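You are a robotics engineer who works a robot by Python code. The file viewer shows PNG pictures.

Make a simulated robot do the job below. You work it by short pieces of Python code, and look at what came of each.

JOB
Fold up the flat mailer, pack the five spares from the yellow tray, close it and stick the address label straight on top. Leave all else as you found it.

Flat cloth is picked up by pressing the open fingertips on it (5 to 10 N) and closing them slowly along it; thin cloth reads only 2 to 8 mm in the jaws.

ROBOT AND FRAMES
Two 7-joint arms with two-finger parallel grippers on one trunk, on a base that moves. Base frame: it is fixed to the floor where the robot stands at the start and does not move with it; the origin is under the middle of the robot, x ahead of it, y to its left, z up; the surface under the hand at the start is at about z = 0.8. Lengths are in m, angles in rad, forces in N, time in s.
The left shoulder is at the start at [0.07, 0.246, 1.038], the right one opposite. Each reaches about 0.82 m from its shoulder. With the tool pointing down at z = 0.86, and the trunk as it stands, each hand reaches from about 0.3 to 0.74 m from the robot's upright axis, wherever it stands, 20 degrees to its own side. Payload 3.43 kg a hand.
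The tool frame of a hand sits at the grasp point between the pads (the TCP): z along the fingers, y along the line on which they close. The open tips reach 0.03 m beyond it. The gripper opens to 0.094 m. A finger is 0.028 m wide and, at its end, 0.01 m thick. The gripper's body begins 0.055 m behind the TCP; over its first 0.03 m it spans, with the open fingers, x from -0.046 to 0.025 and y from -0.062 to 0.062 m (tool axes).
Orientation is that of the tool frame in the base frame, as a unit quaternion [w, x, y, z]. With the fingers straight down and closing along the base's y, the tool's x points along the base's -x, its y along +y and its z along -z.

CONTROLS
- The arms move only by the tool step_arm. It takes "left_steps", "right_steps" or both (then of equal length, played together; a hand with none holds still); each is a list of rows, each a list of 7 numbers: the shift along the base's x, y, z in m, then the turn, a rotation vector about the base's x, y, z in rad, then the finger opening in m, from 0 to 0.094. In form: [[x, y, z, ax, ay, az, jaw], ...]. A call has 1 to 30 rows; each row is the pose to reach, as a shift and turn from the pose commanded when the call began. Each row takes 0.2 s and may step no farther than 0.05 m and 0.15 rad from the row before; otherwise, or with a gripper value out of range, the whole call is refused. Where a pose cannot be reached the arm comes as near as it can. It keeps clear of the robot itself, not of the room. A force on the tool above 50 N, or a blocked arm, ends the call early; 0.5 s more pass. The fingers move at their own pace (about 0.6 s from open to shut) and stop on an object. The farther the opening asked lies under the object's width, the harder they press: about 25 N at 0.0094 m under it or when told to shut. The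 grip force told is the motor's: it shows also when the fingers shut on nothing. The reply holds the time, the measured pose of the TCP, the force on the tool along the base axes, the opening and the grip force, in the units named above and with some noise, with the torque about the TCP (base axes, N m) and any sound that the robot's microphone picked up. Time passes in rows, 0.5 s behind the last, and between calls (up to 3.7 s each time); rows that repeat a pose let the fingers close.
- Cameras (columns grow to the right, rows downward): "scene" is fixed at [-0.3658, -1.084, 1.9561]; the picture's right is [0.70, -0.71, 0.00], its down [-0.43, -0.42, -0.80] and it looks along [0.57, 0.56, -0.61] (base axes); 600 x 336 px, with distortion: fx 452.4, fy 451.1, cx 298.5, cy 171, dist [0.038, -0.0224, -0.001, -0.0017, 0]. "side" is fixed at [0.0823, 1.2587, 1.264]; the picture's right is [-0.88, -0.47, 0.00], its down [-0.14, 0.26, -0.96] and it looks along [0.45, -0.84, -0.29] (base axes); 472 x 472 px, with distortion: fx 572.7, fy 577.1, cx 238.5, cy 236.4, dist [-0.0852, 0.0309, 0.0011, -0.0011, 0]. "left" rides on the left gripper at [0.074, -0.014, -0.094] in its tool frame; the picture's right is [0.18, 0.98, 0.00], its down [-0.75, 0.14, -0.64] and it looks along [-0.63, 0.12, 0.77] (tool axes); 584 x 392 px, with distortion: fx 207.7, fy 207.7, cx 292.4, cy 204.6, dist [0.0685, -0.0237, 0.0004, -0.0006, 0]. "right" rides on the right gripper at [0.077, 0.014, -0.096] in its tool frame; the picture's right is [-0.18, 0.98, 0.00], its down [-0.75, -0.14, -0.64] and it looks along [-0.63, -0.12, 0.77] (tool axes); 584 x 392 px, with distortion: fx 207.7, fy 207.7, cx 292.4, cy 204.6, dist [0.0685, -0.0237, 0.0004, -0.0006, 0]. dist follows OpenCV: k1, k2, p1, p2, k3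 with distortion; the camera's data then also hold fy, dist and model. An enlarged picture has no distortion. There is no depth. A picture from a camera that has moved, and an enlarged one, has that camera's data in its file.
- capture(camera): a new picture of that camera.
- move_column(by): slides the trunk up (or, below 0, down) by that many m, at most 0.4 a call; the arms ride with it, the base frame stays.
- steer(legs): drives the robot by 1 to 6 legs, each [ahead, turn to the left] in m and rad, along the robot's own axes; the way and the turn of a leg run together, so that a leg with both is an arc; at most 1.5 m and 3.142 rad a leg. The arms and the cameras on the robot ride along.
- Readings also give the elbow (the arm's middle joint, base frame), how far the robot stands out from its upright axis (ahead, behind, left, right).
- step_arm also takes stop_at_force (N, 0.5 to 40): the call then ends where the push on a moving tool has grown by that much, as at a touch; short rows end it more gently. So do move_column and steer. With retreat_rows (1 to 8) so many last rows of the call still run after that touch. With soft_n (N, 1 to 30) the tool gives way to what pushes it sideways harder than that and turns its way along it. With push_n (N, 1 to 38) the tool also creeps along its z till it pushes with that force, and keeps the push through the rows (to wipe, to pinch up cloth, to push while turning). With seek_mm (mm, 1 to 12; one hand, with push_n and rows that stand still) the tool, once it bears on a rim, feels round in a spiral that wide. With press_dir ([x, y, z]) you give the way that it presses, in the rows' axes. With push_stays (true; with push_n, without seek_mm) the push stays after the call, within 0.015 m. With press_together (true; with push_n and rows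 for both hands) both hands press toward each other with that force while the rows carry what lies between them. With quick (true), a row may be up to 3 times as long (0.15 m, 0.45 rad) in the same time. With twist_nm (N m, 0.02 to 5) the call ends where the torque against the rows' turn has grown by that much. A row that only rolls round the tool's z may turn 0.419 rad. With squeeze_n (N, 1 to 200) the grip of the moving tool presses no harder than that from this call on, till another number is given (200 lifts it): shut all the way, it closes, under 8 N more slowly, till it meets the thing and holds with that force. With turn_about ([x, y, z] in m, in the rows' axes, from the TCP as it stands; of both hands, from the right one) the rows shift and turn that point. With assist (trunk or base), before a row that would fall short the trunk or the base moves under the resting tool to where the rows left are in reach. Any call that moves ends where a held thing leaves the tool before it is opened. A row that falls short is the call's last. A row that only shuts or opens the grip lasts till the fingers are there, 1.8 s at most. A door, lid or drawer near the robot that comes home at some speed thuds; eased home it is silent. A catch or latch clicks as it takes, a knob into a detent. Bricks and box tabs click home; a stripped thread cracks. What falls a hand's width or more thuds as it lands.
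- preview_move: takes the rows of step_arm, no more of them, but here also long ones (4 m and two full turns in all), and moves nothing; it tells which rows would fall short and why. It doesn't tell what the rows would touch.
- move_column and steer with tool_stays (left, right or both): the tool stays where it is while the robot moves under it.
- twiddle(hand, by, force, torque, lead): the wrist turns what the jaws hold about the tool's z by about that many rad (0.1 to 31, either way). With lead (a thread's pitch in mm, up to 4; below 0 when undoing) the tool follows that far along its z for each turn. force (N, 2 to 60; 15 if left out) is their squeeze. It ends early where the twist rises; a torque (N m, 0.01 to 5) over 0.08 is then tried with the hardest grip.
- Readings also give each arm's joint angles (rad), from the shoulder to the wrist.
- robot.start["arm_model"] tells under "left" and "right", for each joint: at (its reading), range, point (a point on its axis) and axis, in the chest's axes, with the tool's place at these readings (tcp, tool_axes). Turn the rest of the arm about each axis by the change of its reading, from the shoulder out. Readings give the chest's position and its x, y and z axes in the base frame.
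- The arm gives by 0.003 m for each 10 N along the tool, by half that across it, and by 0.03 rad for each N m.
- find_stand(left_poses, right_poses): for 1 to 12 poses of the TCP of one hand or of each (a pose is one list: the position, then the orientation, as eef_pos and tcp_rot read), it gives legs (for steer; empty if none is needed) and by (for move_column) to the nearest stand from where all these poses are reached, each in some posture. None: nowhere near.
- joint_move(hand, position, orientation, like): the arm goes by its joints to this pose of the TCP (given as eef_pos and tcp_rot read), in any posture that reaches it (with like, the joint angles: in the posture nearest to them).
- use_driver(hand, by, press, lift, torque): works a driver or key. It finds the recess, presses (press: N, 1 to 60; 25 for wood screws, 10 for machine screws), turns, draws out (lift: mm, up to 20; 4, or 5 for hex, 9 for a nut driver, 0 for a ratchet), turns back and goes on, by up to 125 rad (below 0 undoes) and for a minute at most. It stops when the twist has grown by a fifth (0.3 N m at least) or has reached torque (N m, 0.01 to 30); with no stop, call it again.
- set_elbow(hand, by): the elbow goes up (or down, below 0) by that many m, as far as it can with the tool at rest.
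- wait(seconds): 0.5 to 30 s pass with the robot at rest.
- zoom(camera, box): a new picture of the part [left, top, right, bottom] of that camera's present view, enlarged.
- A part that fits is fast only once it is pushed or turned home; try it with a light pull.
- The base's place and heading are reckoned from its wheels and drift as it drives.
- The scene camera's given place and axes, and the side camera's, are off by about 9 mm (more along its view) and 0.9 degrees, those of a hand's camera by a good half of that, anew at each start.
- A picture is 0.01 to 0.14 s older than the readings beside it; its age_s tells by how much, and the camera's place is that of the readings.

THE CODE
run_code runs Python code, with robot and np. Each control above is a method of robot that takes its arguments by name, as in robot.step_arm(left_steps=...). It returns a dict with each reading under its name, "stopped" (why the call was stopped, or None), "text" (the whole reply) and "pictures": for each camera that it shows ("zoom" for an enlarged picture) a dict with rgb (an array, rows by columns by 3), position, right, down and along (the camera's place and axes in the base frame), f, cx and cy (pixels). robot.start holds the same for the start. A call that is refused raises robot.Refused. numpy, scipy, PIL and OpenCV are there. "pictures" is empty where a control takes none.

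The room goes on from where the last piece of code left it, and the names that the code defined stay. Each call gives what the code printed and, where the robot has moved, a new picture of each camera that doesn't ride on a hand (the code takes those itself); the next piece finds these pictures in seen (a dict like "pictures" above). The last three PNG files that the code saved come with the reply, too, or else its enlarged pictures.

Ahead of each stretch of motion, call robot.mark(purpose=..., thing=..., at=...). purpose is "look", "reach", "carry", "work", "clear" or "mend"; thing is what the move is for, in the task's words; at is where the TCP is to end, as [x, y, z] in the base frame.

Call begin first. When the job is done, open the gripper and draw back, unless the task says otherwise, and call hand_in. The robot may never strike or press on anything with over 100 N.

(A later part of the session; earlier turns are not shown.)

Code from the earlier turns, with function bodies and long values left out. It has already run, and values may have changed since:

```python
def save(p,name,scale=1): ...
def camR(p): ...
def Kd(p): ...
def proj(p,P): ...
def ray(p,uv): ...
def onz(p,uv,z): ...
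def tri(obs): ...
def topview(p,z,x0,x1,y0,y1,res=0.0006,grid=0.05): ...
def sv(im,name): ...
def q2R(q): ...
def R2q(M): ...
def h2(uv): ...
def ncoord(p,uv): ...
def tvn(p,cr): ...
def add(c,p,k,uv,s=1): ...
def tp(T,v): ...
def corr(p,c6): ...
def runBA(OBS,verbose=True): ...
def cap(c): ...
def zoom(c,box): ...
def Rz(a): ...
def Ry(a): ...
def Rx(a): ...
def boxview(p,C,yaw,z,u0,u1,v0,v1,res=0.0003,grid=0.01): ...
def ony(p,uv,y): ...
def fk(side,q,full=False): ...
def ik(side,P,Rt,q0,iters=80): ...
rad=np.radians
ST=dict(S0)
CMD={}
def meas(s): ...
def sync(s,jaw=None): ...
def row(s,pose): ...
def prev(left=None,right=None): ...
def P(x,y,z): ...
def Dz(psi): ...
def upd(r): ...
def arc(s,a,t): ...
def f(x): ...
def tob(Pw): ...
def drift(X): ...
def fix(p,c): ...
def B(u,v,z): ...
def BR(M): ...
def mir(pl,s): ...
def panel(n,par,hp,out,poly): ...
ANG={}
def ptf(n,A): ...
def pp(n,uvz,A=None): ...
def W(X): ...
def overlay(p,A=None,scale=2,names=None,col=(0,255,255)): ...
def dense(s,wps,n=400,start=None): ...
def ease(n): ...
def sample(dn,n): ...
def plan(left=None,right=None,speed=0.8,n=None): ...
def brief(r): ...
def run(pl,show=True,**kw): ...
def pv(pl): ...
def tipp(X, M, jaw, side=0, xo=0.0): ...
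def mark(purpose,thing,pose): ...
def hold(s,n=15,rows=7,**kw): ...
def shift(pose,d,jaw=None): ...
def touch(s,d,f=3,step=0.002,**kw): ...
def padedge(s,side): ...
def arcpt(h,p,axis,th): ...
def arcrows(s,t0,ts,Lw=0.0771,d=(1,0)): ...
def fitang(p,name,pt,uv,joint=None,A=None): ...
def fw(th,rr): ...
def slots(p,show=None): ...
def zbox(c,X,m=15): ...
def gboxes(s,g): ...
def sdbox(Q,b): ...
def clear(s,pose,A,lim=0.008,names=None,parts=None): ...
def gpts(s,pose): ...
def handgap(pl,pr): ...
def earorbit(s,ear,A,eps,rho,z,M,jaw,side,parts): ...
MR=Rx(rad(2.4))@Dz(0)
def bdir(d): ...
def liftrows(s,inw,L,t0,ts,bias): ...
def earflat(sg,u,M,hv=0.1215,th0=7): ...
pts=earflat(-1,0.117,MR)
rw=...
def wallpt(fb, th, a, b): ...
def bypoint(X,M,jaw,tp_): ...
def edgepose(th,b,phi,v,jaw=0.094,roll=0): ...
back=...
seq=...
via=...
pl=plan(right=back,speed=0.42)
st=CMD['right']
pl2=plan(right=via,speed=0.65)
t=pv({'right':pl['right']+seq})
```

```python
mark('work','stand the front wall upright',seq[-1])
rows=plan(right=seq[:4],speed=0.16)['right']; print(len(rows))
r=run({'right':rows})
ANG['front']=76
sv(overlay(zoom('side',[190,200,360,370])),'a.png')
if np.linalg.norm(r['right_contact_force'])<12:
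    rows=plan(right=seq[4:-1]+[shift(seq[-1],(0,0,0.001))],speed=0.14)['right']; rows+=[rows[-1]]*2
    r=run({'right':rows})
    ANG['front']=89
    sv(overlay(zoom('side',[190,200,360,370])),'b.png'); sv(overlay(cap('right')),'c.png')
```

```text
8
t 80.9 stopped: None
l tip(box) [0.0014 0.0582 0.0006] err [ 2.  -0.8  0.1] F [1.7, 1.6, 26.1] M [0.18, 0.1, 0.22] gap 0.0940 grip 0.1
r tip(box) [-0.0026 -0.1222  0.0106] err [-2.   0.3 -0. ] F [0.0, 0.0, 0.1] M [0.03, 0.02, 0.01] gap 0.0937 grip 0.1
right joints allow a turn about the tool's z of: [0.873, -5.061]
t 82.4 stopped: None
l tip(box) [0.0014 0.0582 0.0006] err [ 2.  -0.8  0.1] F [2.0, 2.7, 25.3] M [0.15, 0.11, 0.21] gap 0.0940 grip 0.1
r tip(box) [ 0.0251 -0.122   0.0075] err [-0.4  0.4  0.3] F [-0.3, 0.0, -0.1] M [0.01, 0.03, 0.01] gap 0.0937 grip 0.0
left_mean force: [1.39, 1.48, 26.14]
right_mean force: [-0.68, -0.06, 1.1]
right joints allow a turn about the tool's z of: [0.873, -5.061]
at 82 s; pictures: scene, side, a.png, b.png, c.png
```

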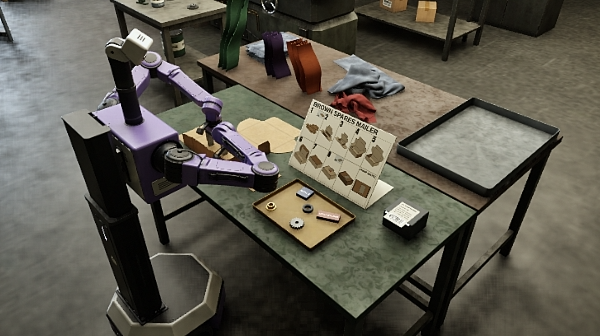

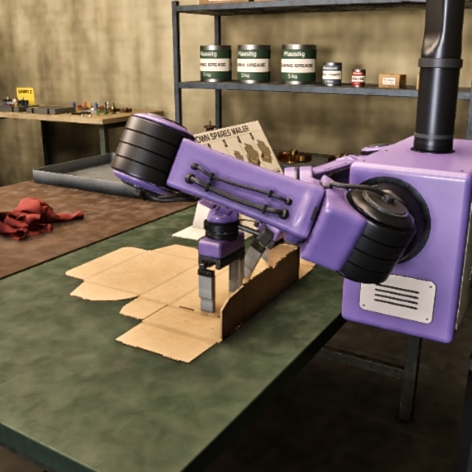

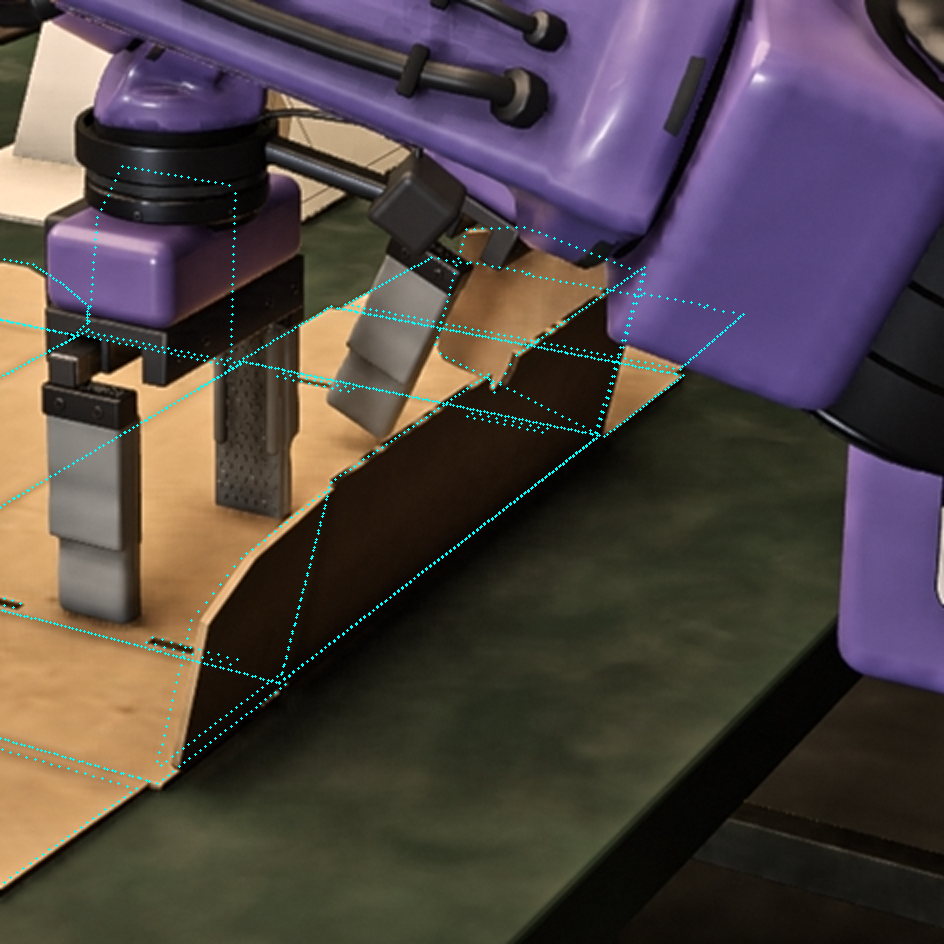

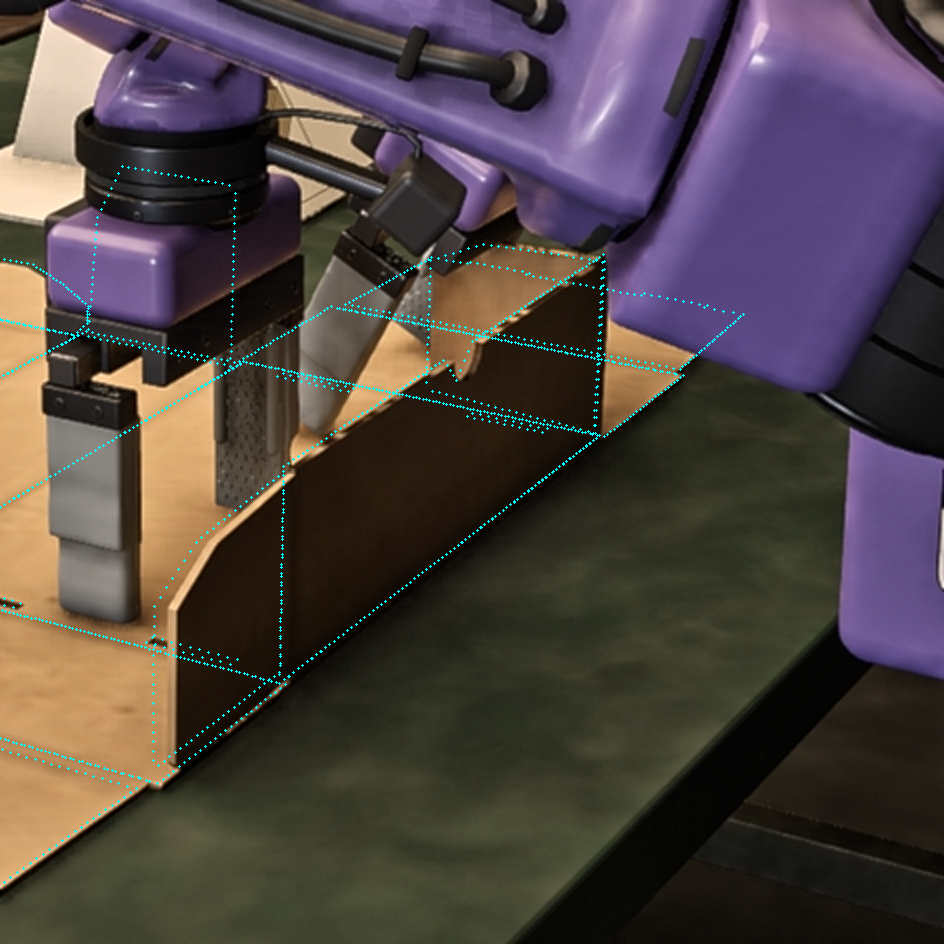

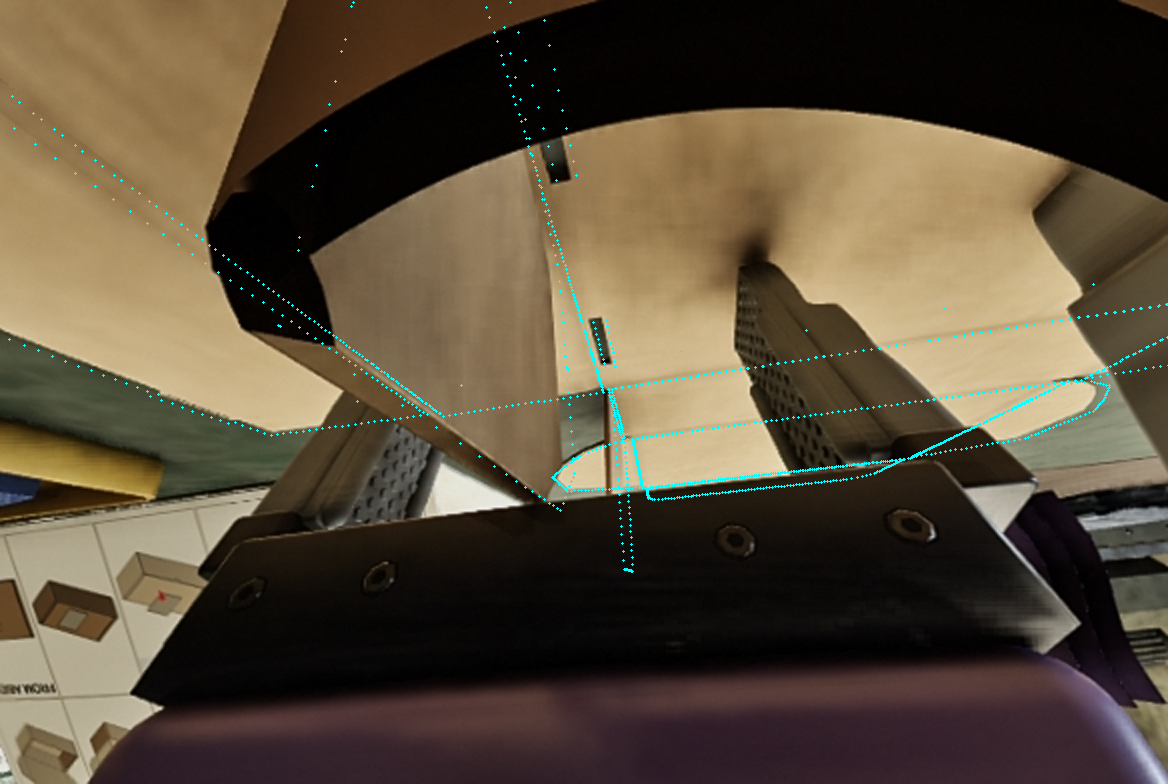

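```python
mark('work','hold the mailer floor down',shift(CMD['right'],(0,0,-0.001)))
r=hold('right',24,rows=6,press_dir=[0,0,-1])
ANG.update(front=89,efR=84,efL=-3)
def orbit2(s,ear,A,spec,rho,z,jaw=0.0):
    out=[]; sg=1 if ear[-1]=='L' else -1; fb=-1 if ear[1]=='f' else 1
    for e,M in spec:
        A2=dict(A); A2[ear]=e
        t=np.array([-fb*np.sin(rad(e)),sg*np.cos(rad(e)),0]); n=np.array([fb*np.cos(rad(e)),sg*np.sin(rad(e)),0])
        c0=np.array([fb*0.081,sg*0.1225,z])+rho*t
        for off in np.arange(0.05,-0.03,-0.0005):
            c=c0+off*n; pose=tipp(c,M,jaw)
            if clear(s,pose,A2,lim=0.0,names=[ear],parts=['tipp','finp','carp','tipm','finm','carm']): break
        out.append((e,c,pose,A2))
    return out
def tilt(k): return Rx(rad(6*k))@Ry(rad(6*k))@Dz(0)
spec=[(-3,tilt(1)),(15,tilt(0.8)),(30,tilt(0.5)),(45,tilt(0.2))]+[(e,tilt(0)) for e in (60,75,90,105,120,135,150,162,171)]
orbL=orbit2('left','efL',ANG,spec,0.052,0.02)
for e,c,pose,A2 in orbL: print(e,c.round(4),clear('left',pose,A2,lim=0.003),handgap(pose,CMD['right']))
c0=orbL[0][1]
appr=[tipp((0,0.07,0.035),Dz(0),0.07),tipp((-0.035,0.15,0.085),tilt(0.3),0.01),tipp((-0.085,0.172,0.092),tilt(0.8),0.0),tipp(c0+[-0.006,0,0.045],tilt(1),0),tipp(c0+[-0.004,0,0.003],tilt(1),0)]
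plA=plan(left=appr,speed=0.6)
for p in plA['left']: print(clear('left',p,ANG,lim=0.004),end=' ')
print(pv({'left':plA['left']+[o[2] for o in orbL]}))
```

```text
t 84.0 stopped: None
l tip(box) [0.0013 0.0583 0.0006] err [ 1.9 -0.8  0.1] F [3.0, -0.2, 24.4] M [0.2, 0.13, 0.19] gap 0.0940 grip 0.0
r tip(box) [ 0.0245 -0.1223  0.0068] err [0. 0. 0.] F [2.6, -1.5, 25.4] M [-0.05, 0.53, -0.03] gap 0.0936 grip 0.1
left_mean force: [2.98, 0.38, 24.64]
right_mean force: [1.43, -0.48, 18.9]
right joints allow a turn about the tool's z of: [0.873, -5.061]
-3 [-0.1062  0.1733  0.02  ] [('efL', 'finp', -0.1), ('efL', 'finm', 0.2)] (176.4, 'Rhouse', 'Lhouse')
15 [-0.0927  0.1795  0.02  ] [('efL', 'finm', -0.0)] (182.3, 'Rcarp', 'Lhouse')
30 [-0.0771  0.1803  0.02  ] [('efL', 'finm', -0.3)] (184.1, 'Rcarp', 'Lhouse')
45 [-0.0616  0.1766  0.02  ] [('efL', 'finm', -0.1)] (182.3, 'Rcarp', 'Lhouse')
60 [-0.047   0.1676  0.02  ] [('efL', 'finm', -0.2)] (174.5, 'Rcarp', 'Lhouse')
75 [-0.0359  0.1553  0.02  ] [('efL', 'finm', -0.0)] (161.7, 'Rcarp', 'Lhouse')
90 [-0.029  0.139  0.02 ] [('efL', 'finm', -0.0)] (145.2, 'Rcarp', 'Lhouse')
105 [-0.0259  0.1274  0.02  ] [('efL', 'finm', -0.4)] (133.6, 'Rcarp', 'Lhouse')
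120 [-0.0255  0.1147  0.02  ] [('efL', 'finm', -0.3)] (121.0, 'Rcarp', 'Lhouse')
135 [-0.0294  0.1006  0.02  ] [('efL', 'finm', -0.4)] (107.1, 'Rcarp', 'Lhouse')
150 [-0.0377  0.0875  0.02  ] [('efL', 'tipm', 2.2), ('efL', 'finm', -0.2)] (94.8, 'Rcarp', 'Lhouse')
162 [-0.0473  0.0788  0.02  ] [('efL', 'tipm', 1.3), ('efL', 'finm', -0.2)] (87.4, 'Rcarp', 'Lhouse')
171 [-0.0561  0.0738  0.02  ] [('efL', 'tipp', 2.3), ('efL', 'finp', 2.3), ('efL', 'tipm', 0.5), ('efL', 'finm', -0.2)] (83.9, 'Rcarp', 'Lhouse')
[] [] [] [] [] [] [] [] [] [] [] every row is in reach
at 84 s; pictures: scene, side
```

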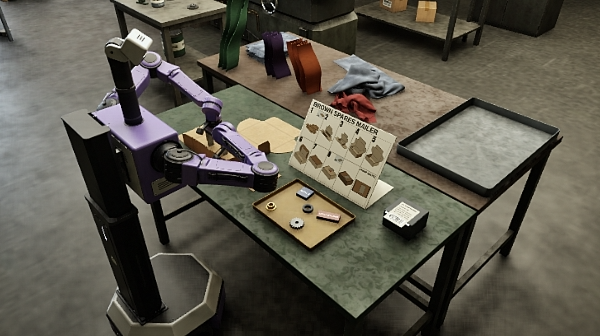

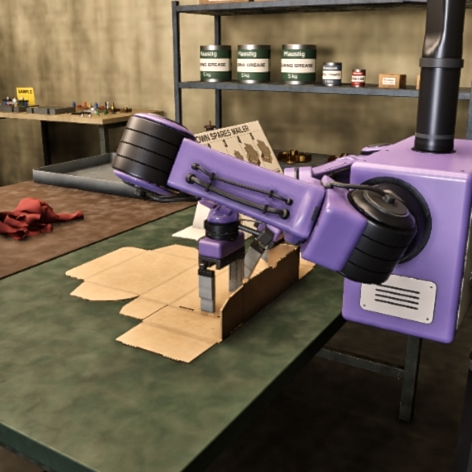

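```python
sync('left',0.094)
plA=plan(left=appr,speed=0.6)
mark('reach','left front ear',appr[-1]); r=run(plA)
sv(overlay(zoom('side',[190,200,360,370])),'a.png')
fold=[o[2] for o in orbL[1:]]; fold[-1]=shift(fold[-1],(-0.001,0,0))
pl=plan(left=fold,speed=0.3); pl['left']+=[fold[-1]]
mark('work','fold in the left front ear',fold[-1]); r=run(pl)
ANG['efL']=170
sv(overlay(zoom('side',[190,200,360,370])),'b.png'); sv(overlay(cap('left')),'c.png')
```

```text
t 87.3 stopped: None
l tip(box) [-0.1107  0.1751  0.0127] err [ -0.3   2.  -10.3] F [0.3, -0.7, -0.1] M [-0.03, 0.01, -0.02] gap 0.0000 grip 19.2
r tip(box) [ 0.0246 -0.1223  0.0068] err [0.1 0.  0. ] F [-1.0, -2.7, 23.4] M [-0.05, 0.46, -0.02] gap 0.0936 grip 0.0
left joints allow a turn about the tool's z of: [0.698, -5.934]
t 90.4 stopped: None
l tip(box) [-0.0568  0.0742  0.0096] err [  0.5   0.5 -10.4] F [5.0, 3.8, 1.5] M [-0.07, 0.06, 0.02] gap 0.0000 grip 19.7
r tip(box) [ 0.0244 -0.1221  0.0069] err [-0.2  0.1  0. ] F [-4.9, -2.8, 23.6] M [-0.07, 0.15, 0.17] gap 0.0936 grip 0.1
left joints allow a turn about the tool's z of: [0.873, -5.934]
at 90 s; pictures: scene, side, a.png, b.png, c.png
```

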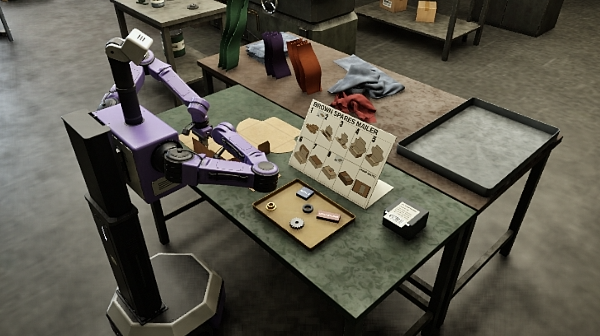

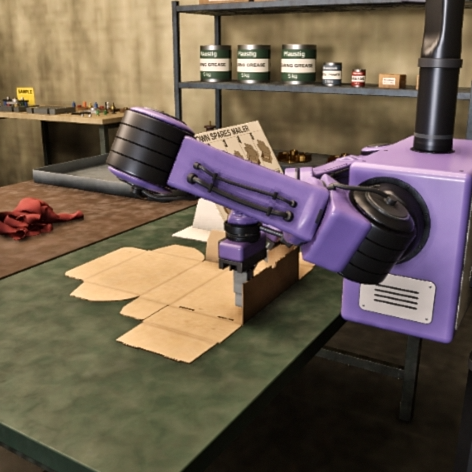

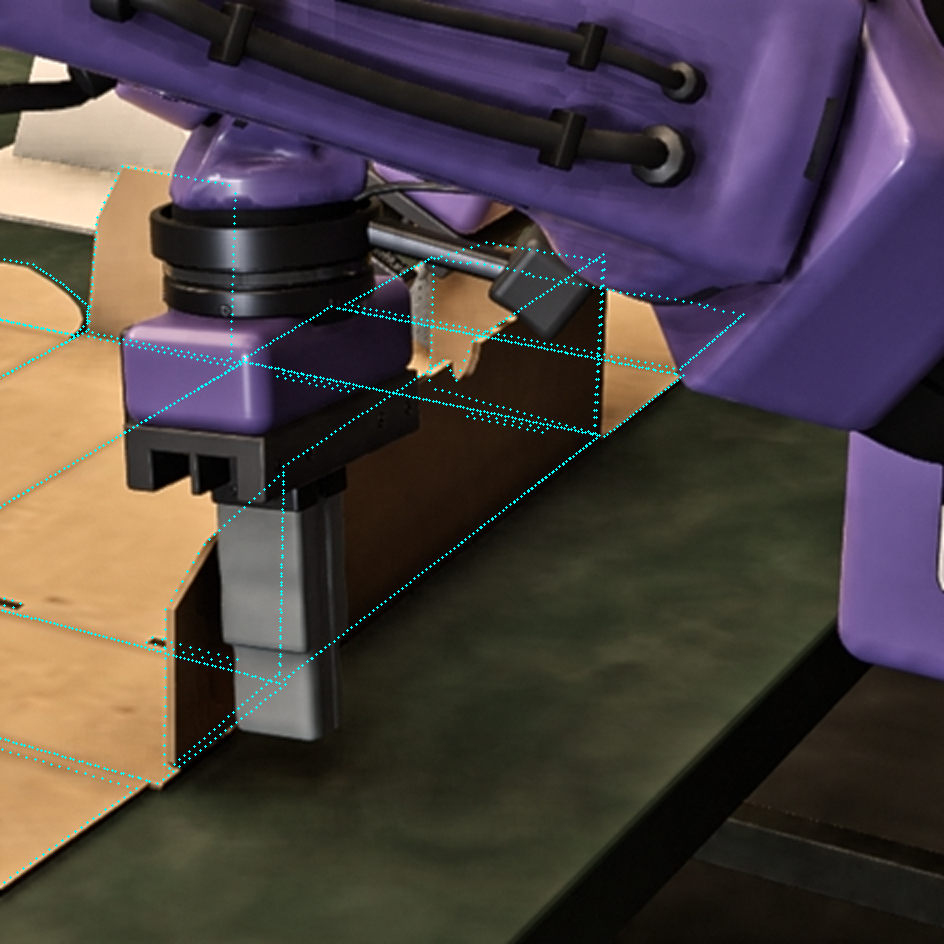

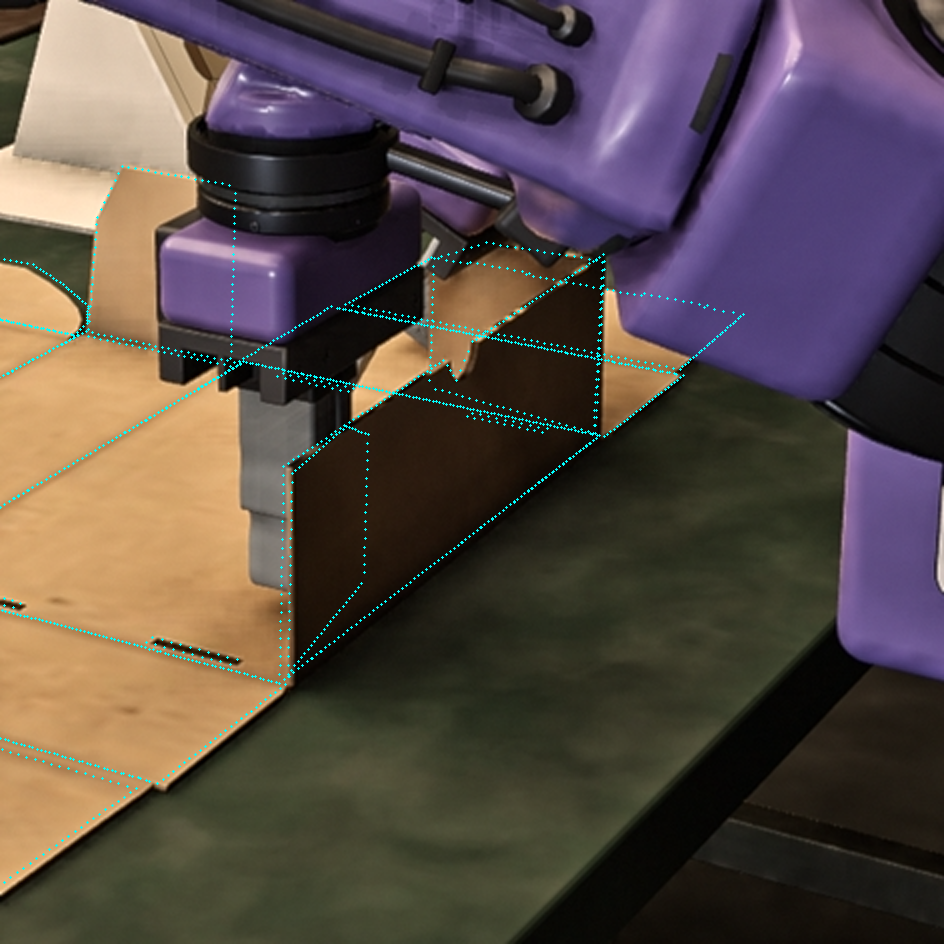

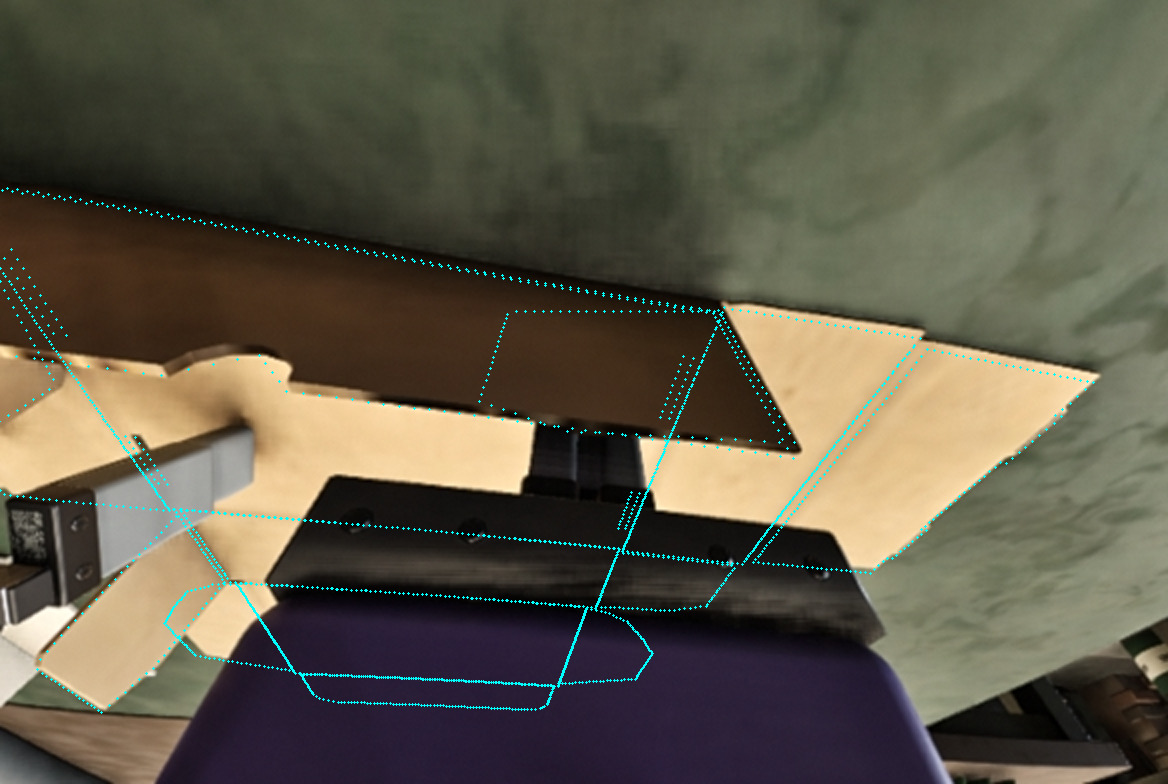

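```python
CMD['left']=shift(CMD['left'],(0,0,-0.0104))
ML=Rx(rad(-2.4))@Dz(0)
back=[shift(o[2],(0,0,-0.006)) for o in orbL[-2:4:-1]]; back[-1]=shift(back[-1],(0.003,0.003,0))
pl=plan(left=back,speed=0.4)
st=CMD['left']; CMD['left']=back[-1]
via=[tipp((0.02,0.163,0.022),Dz(0),0.02),tipp((0.095,0.207,0.018),ML,0.094,1),tipp((0.115,0.206,0.004),ML,0.094,1)]
pl2=plan(left=via,speed=0.6); CMD['left']=st
pl['left']+=pl2['left']; ANG['efL']=87
for p in pl2['left']: print(clear('left',p,ANG,lim=0.003),end=' ')
t=pv(pl); print(len(pl['left']),t)
if t.startswith('every'):
    mark('reach','left back ear',via[-1]); r=run(pl); print(padedge('left',1))
    sv(overlay(cap('left')),'a.png'); sv(overlay(zoom('side',[110,200,360,370])),'b.png')
```

```text
[] [] [] [] [] [] [] [] 15 every row is in reach
t 93.8 stopped: None
l tip(box) [0.1128 0.1593 0.0056] err [-1.9  0.5 -0.3] F [-0.6, -0.1, 0.2] M [0.02, -0.03, 0.02] gap 0.0926 grip 0.0
r tip(box) [ 0.0244 -0.1221  0.0069] err [-0.2  0.1  0. ] F [-2.2, -1.6, 22.1] M [-0.04, 0.22, 0.12] gap 0.0936 grip 0.1
left joints allow a turn about the tool's z of: [0.175, -5.76]
[0.1136 0.2056 0.0034]
at 94 s; pictures: scene, side, a.png, b.png
```

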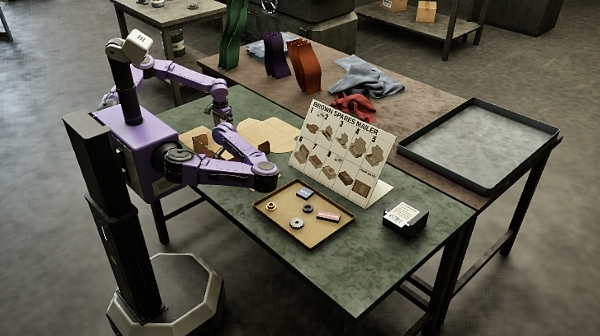

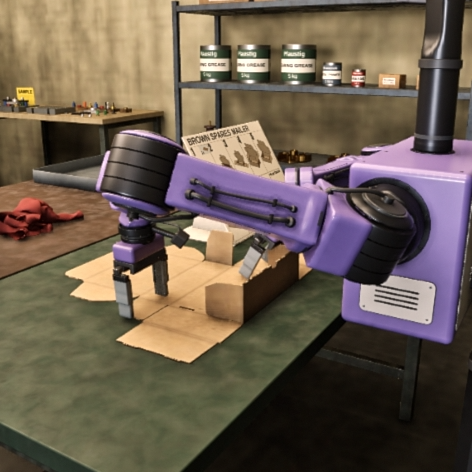

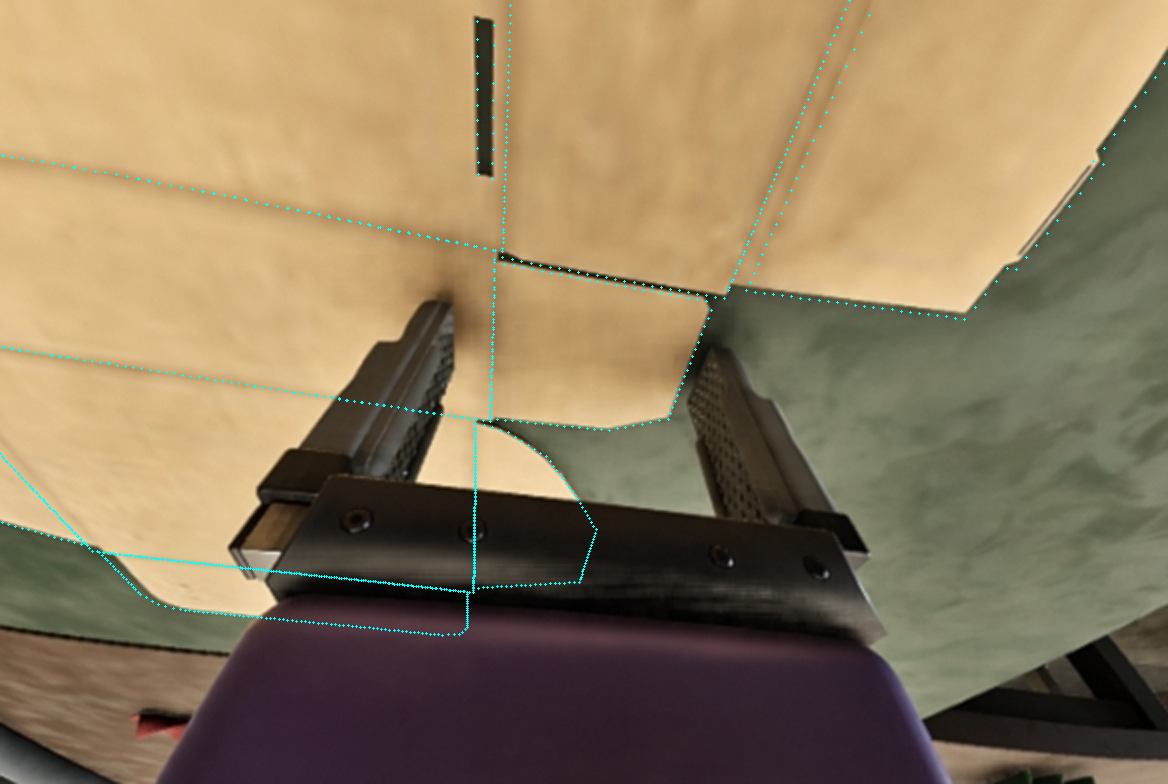

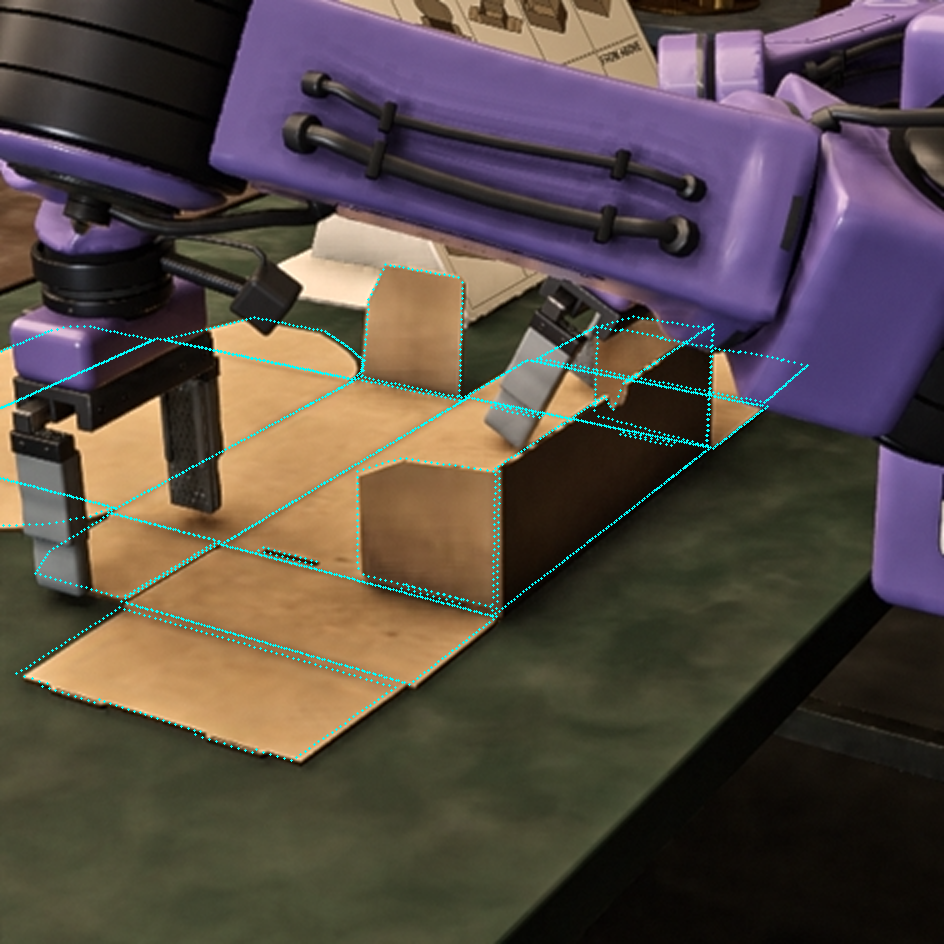

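```python
r=touch('left',(0,-0.002,-0.009),f=4,step=0.002); print(padedge('left',1),padedge('left',-1))
mark('work','fold in the left back ear',tipp((0.114,0.18,0.048),ML,0.094,1))
r=run({'left':[shift(CMD['left'],(0,0,-0.0005))]*6},push_n=6,press_dir=bdir((0,-1,0))); print(padedge('left',1),padedge('left',-1))
if r['left_contact_force'][1]>3.5:
    r=run({'left':liftrows('left',(0,-1),0.0775,0,(2,5,9,14,20,26,32,37,41,43),0.002)}); print(padedge('left',1))
    ANG['ebL']=43
    sv(overlay(cap('left')),'a.png'); sv(overlay(zoom('side',[95,260,175,340])),'b.png'); save(zoom('left',[325,155,385,215]),'c.png',2)
```

```text
t 95.5 stopped: stopped in row 5 (left hand): the force on the tool changed by as much as was asked; the commanded pose now lies on the row's line, as far along as the tool got
l tip(box) [ 0.1136  0.1574 -0.0014] err [0. 0. 0.] F [-0.1, 0.3, 1.2] M [0.01, -0.02, -0.01] gap 0.0926 grip 0.0
r tip(box) [ 0.0244 -0.1221  0.0069] err [-0.2  0.1  0. ] F [-2.1, -1.5, 23.4] M [-0.06, 0.19, 0.12] gap 0.0936 grip 0.0
left joints allow a turn about the tool's z of: [0.349, -5.76]
stopped in row 5 (left hand): the force on the tool changed by as much as was asked; the commanded pose now lies on the row's line, as far along as the tool got
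[ 0.1144  0.2037 -0.0036] [0.1129 0.1112 0.0009]
t 97.1 stopped: None
l tip(box) [ 0.1123  0.1552 -0.0006] err [0. 0. 0.] F [-1.0, 3.1, 2.4] M [0.19, -0.07, 0.03] gap 0.0932 grip 1.3
r tip(box) [ 0.0244 -0.122   0.0069] err [-0.2  0.2  0. ] F [-2.6, -2.8, 23.7] M [-0.06, 0.19, 0.15] gap 0.0936 grip 0.0
left_mean force: [-0.24, 2.48, 1.56]
right_mean force: [-1.91, -2.96, 23.05]
left joints allow a turn about the tool's z of: [0.349, -5.585]
[ 0.1128  0.2018 -0.0024] [0.1119 0.1086 0.0012]
at 97 s; pictures: scene, side
```

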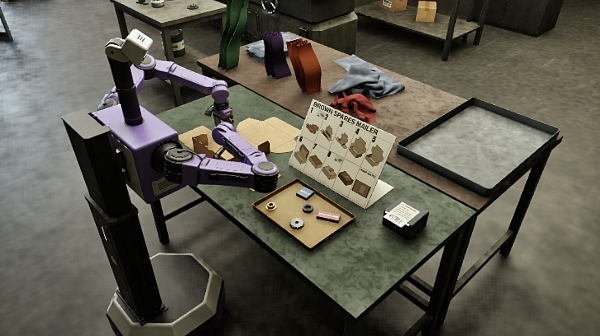

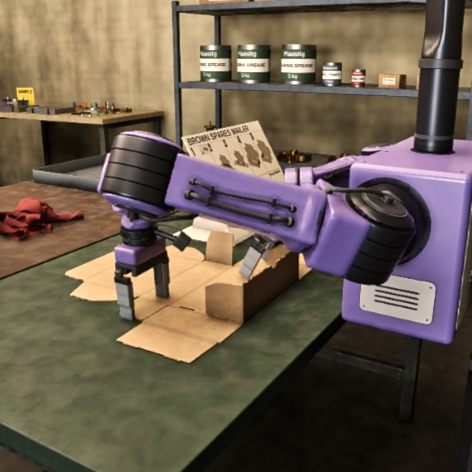

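```python
r=run({'left':[shift(CMD['left'],(0,-0.002,0)),shift(CMD['left'],(0,-0.0035,0)),shift(CMD['left'],(0,-0.0035,0))]}); print(padedge('left',1))
save(zoom('left',[325,155,385,215]),'c.png',2)
if r['left_contact_force'][1]-r['left_contact_force'][2]*0.5>4:
    r=run({'left':liftrows('left',(0,-1),0.0775,0,(2,5,9,14,20,26,32,37,41,43),0.002)}); print(padedge('left',1))
    ANG['ebL']=43
    sv(overlay(cap('left')),'a.png'); sv(overlay(zoom('side',[95,260,175,340])),'b.png'); save(zoom('left',[325,155,385,215]),'c.png',2)
```

```text
t 97.8 stopped: None
l tip(box) [ 0.1141  0.1535 -0.001 ] err [ 1.8  1.6 -0.4] F [0.3, 11.8, 3.3] M [0.52, -0.05, 0.08] gap 0.0938 grip 3.4
r tip(box) [ 0.0245 -0.1223  0.0068] err [-0.1  0.   0. ] F [-2.6, -6.5, 23.2] M [-0.08, 0.2, 0.1] gap 0.0936 grip 0.0
left joints allow a turn about the tool's z of: [0.349, -5.585]
[ 0.1145  0.2003 -0.0026]
t 100.1 stopped: None
l tip(box) [0.1125 0.1278 0.0508] err [ 0.2 -1.8 -1.9] F [-0.2, 0.6, 0.0] M [0.0, -0.02, 0.0] gap 0.0930 grip 0.0
r tip(box) [ 0.0245 -0.1226  0.0069] err [-0.1 -0.3  0. ] F [-1.9, -2.7, 23.4] M [-0.09, 0.2, 0.0] gap 0.0937 grip 0.1
left joints allow a turn about the tool's z of: [0.175, -5.585]
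[0.1131 0.1742 0.0487]
at 100 s; pictures: scene, side, a.png, b.png, c.png
```

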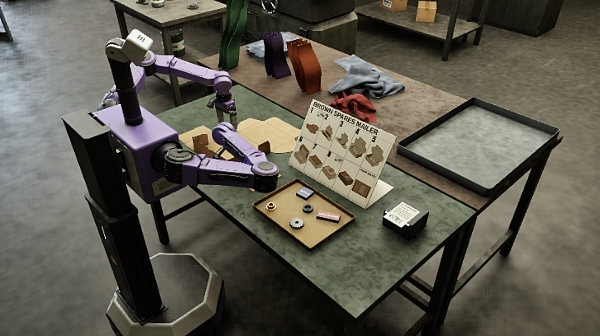

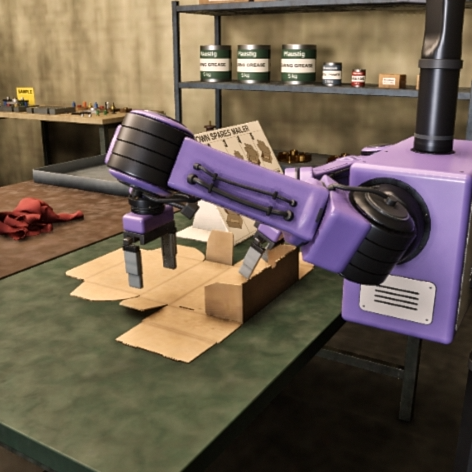

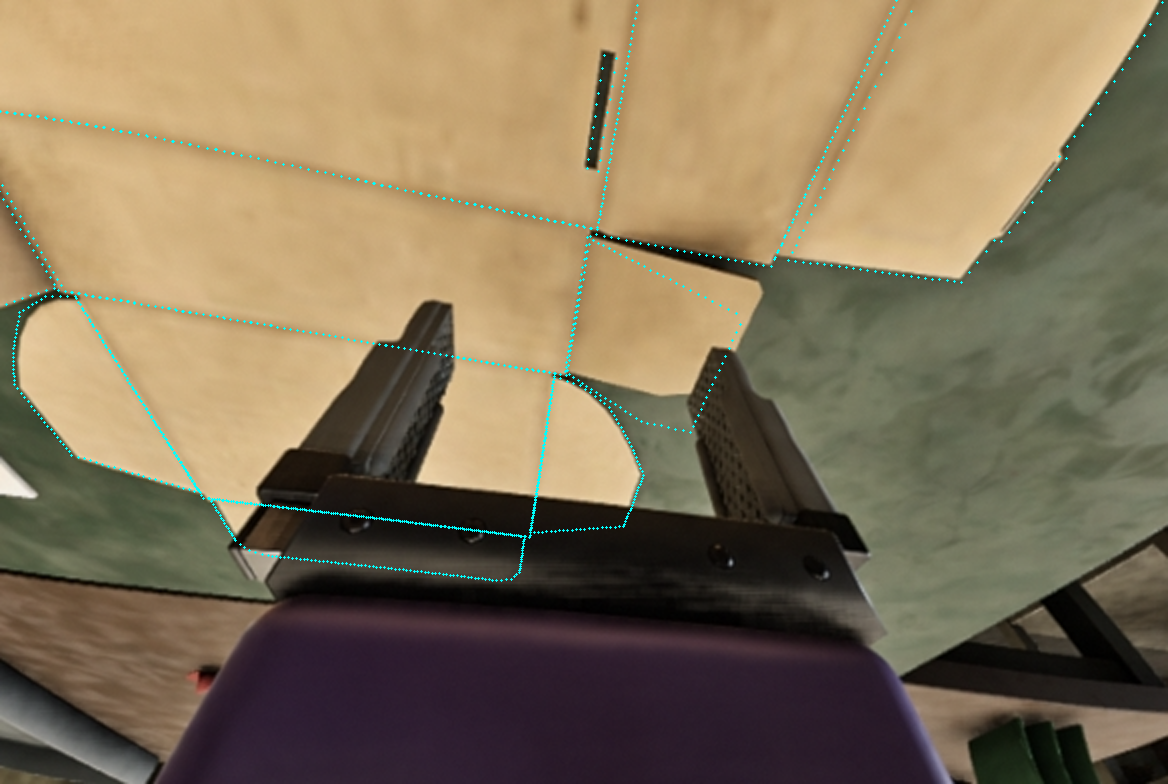

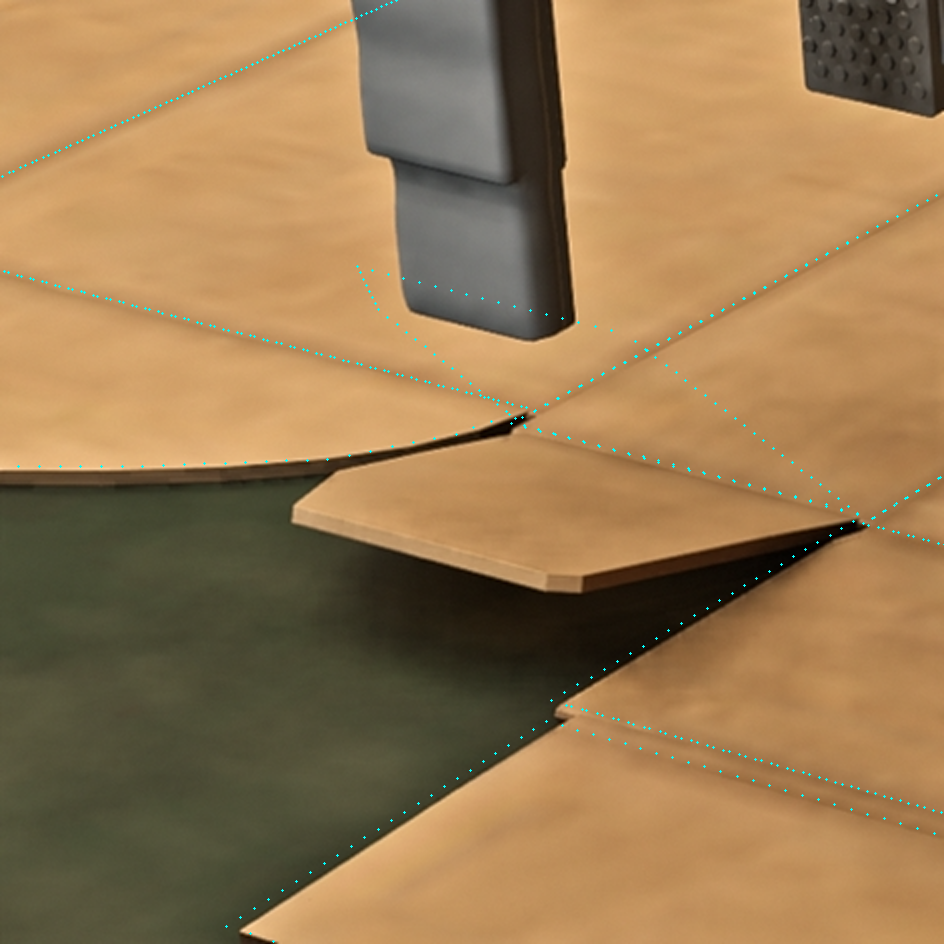

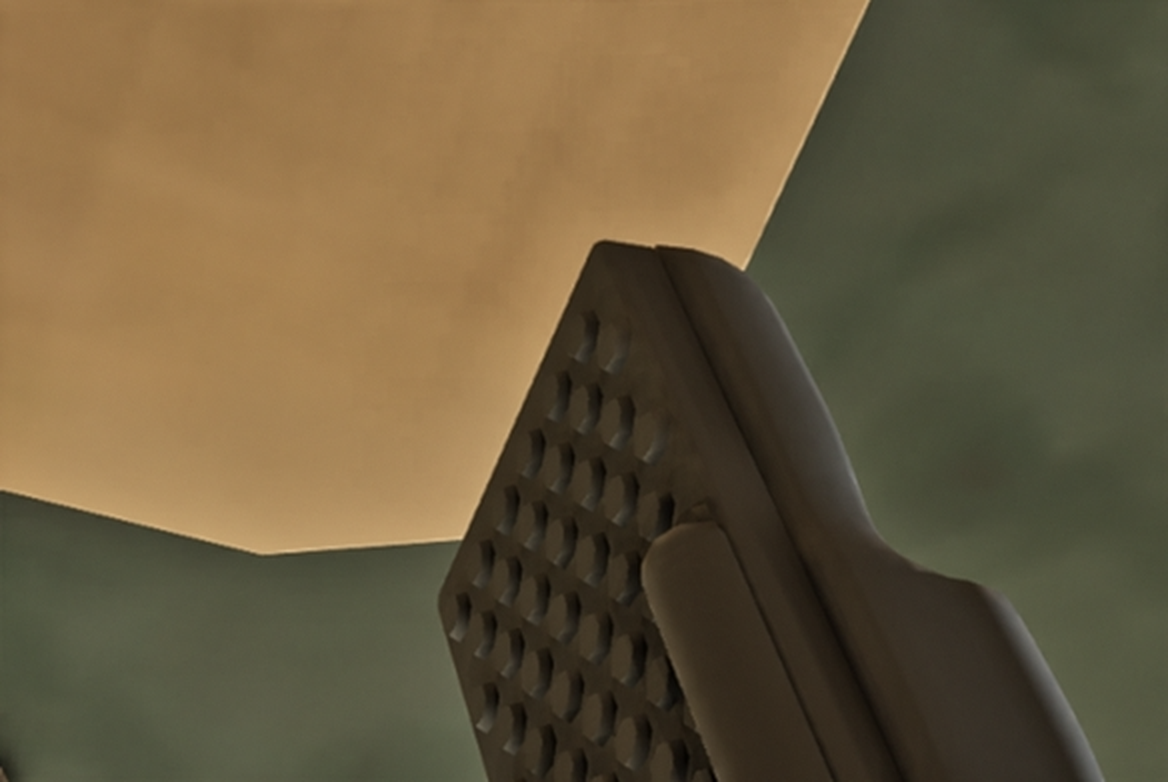

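```python
ANG['ebL']=14
pts=earflat(1,0.114,ML,hv=0.1228)[2:]
rw=[tipp((0.114,0.2025,0.034),ML,0.094,1),tipp((0.114,0.2025,0.016),ML,0.094,1),tipp((0.114,0.199,0.009),ML,0.094,1)]
pl=plan(left=rw,speed=0.35); pl['left']+=[p for _,p in pts]
t=pv(pl); print(len(pl['left']),t)
if t.startswith('every'):
    mark('work','fold in the left back ear',pts[-1][1]); r=run(pl); print(padedge('left',1))
    ANG['ebL']=169
    sv(overlay(cap('left')),'a.png')
def backpose(th,phi,at=0.040,bt=0.047,jaw=0.0,v=0.1225):
    u,z=wallpt(1,th,at,bt); return tipp((u,v,z),Ry(rad(-phi))@Dz(0),jaw)
for ph in (-15,-20,-25,-30,-35):
    print(ph,prev(left=[backpose(0,0,jaw=0.04),backpose(0,ph,jaw=0.04),backpose(30,ph+30),backpose(60,ph+60),backpose(90,45)])[:200])
for ph in (40,45,50,55):
    print(ph,clear('left',backpose(90,ph,jaw=0.003),dict(ANG,back=90,ebL=90),lim=0.01),handgap(backpose(90,ph),CMD['right']))
```

```text
20 every row is in reach
t 105.0 stopped: None
l tip(box) [0.115  0.0522 0.0127] err [ 1.  -0.9  0.7] F [-0.5, 0.4, 0.8] M [0.01, -0.02, -0.02] gap 0.0199 grip 0.0
r tip(box) [ 0.0245 -0.1226  0.0069] err [-0.1 -0.3  0. ] F [-2.2, -2.6, 24.0] M [-0.1, 0.18, -0.04] gap 0.0937 grip 0.0
left joints allow a turn about the tool's z of: [0.349, -5.585]
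[0.115  0.0621 0.0123]
-15 every row is in reach
-20 left hand would fall short: row 2 (row 2: joint 7 at its end (1 is at the shoulder); short by 0.002 m and 0.052 rad; another posture of the arm reaches the last pose; with assist the robot looks for a
-25 left hand would fall short: row 2 (row 2: joint 7 at its end (1 is at the shoulder); short by 0.004 m and 0.14 rad; another posture of the arm reaches the last pose; with assist the robot looks for a 
-30 left hand would fall short: row 2, 3 (row 2: joint 7 at its end (1 is at the shoulder); short by 0.008 m and 0.209 rad; another posture of the arm reaches the last pose; with assist the robot looks fo
-35 left hand would fall short: row 2, 3 (row 2: joint 7 at its end (1 is at the shoulder); short by 0.009 m and 0.314 rad; another posture of the arm reaches the last pose; with assist the robot looks fo
40 [('front', 'cam', 5.4), ('ebL', 'tipp', -0.0), ('ebL', 'finp', -0.0), ('ebL', 'tipm', 0.0), ('ebL', 'finm', 0.0), ('efL', 'tipp', 8.3), ('efL', 'finp', 0.5), ('efL', 'tipm', 9.8), ('efL', 'finm', 4.4), ('efL', 'cam', 6.9)] (128.9, 'Rcarp', 'Lhouse')
45 [('front', 'cam', 2.4), ('ebL', 'tipp', -0.0), ('ebL', 'finp', -0.0), ('ebL', 'tipm', 0.0), ('ebL', 'finm', -0.0), ('efL', 'tipp', 7.3), ('efL', 'finp', -3.1), ('efL', 'carp', 6.2), ('efL', 'tipm', 8.9), ('efL', 'finm', 3.8), ('efL', 'carm', 7.3), ('efL', 'house', 8.1), ('efL', 'cam', 2.4)] (128.7, 'Rcarp', 'Lhouse')
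50 [('front', 'cam', 5.2), ('ebL', 'tipp', -0.0), ('ebL', 'finp', -0.0), ('ebL', 'tipm', 0.0), ('ebL', 'finm', 0.0), ('efL', 'tipp', 6.5), ('efL', 'finp', -4.1), ('efL', 'carp', 0.5), ('efL', 'tipm', 8.2), ('efL', 'finm', 3.0), ('efL', 'carm', 3.2), ('efL', 'house', 1.1), ('efL', 'cam', 5.2)] (128.5, 'Rcarp', 'Lhouse')
55 [('front', 'house', 9.9), ('front', 'cam', 7.1), ('ebL', 'tipp', -0.0), ('ebL', 'finp', -0.0), ('ebL', 'tipm', 0.0), ('ebL', 'finm', 0.0), ('efL', 'tipp', 5.9), ('efL', 'finp', -4.1), ('efL', 'carp', -2.6), ('efL', 'tipm', 7.8), ('efL', 'finm', 2.7), ('efL', 'carm', 2.2), ('efL', 'house', -4.5), ('efL', 'cam', 7.1)] (128.4, 'Rcarp', 'Lhouse')
at 105 s; pictures: scene, side, a.png
```

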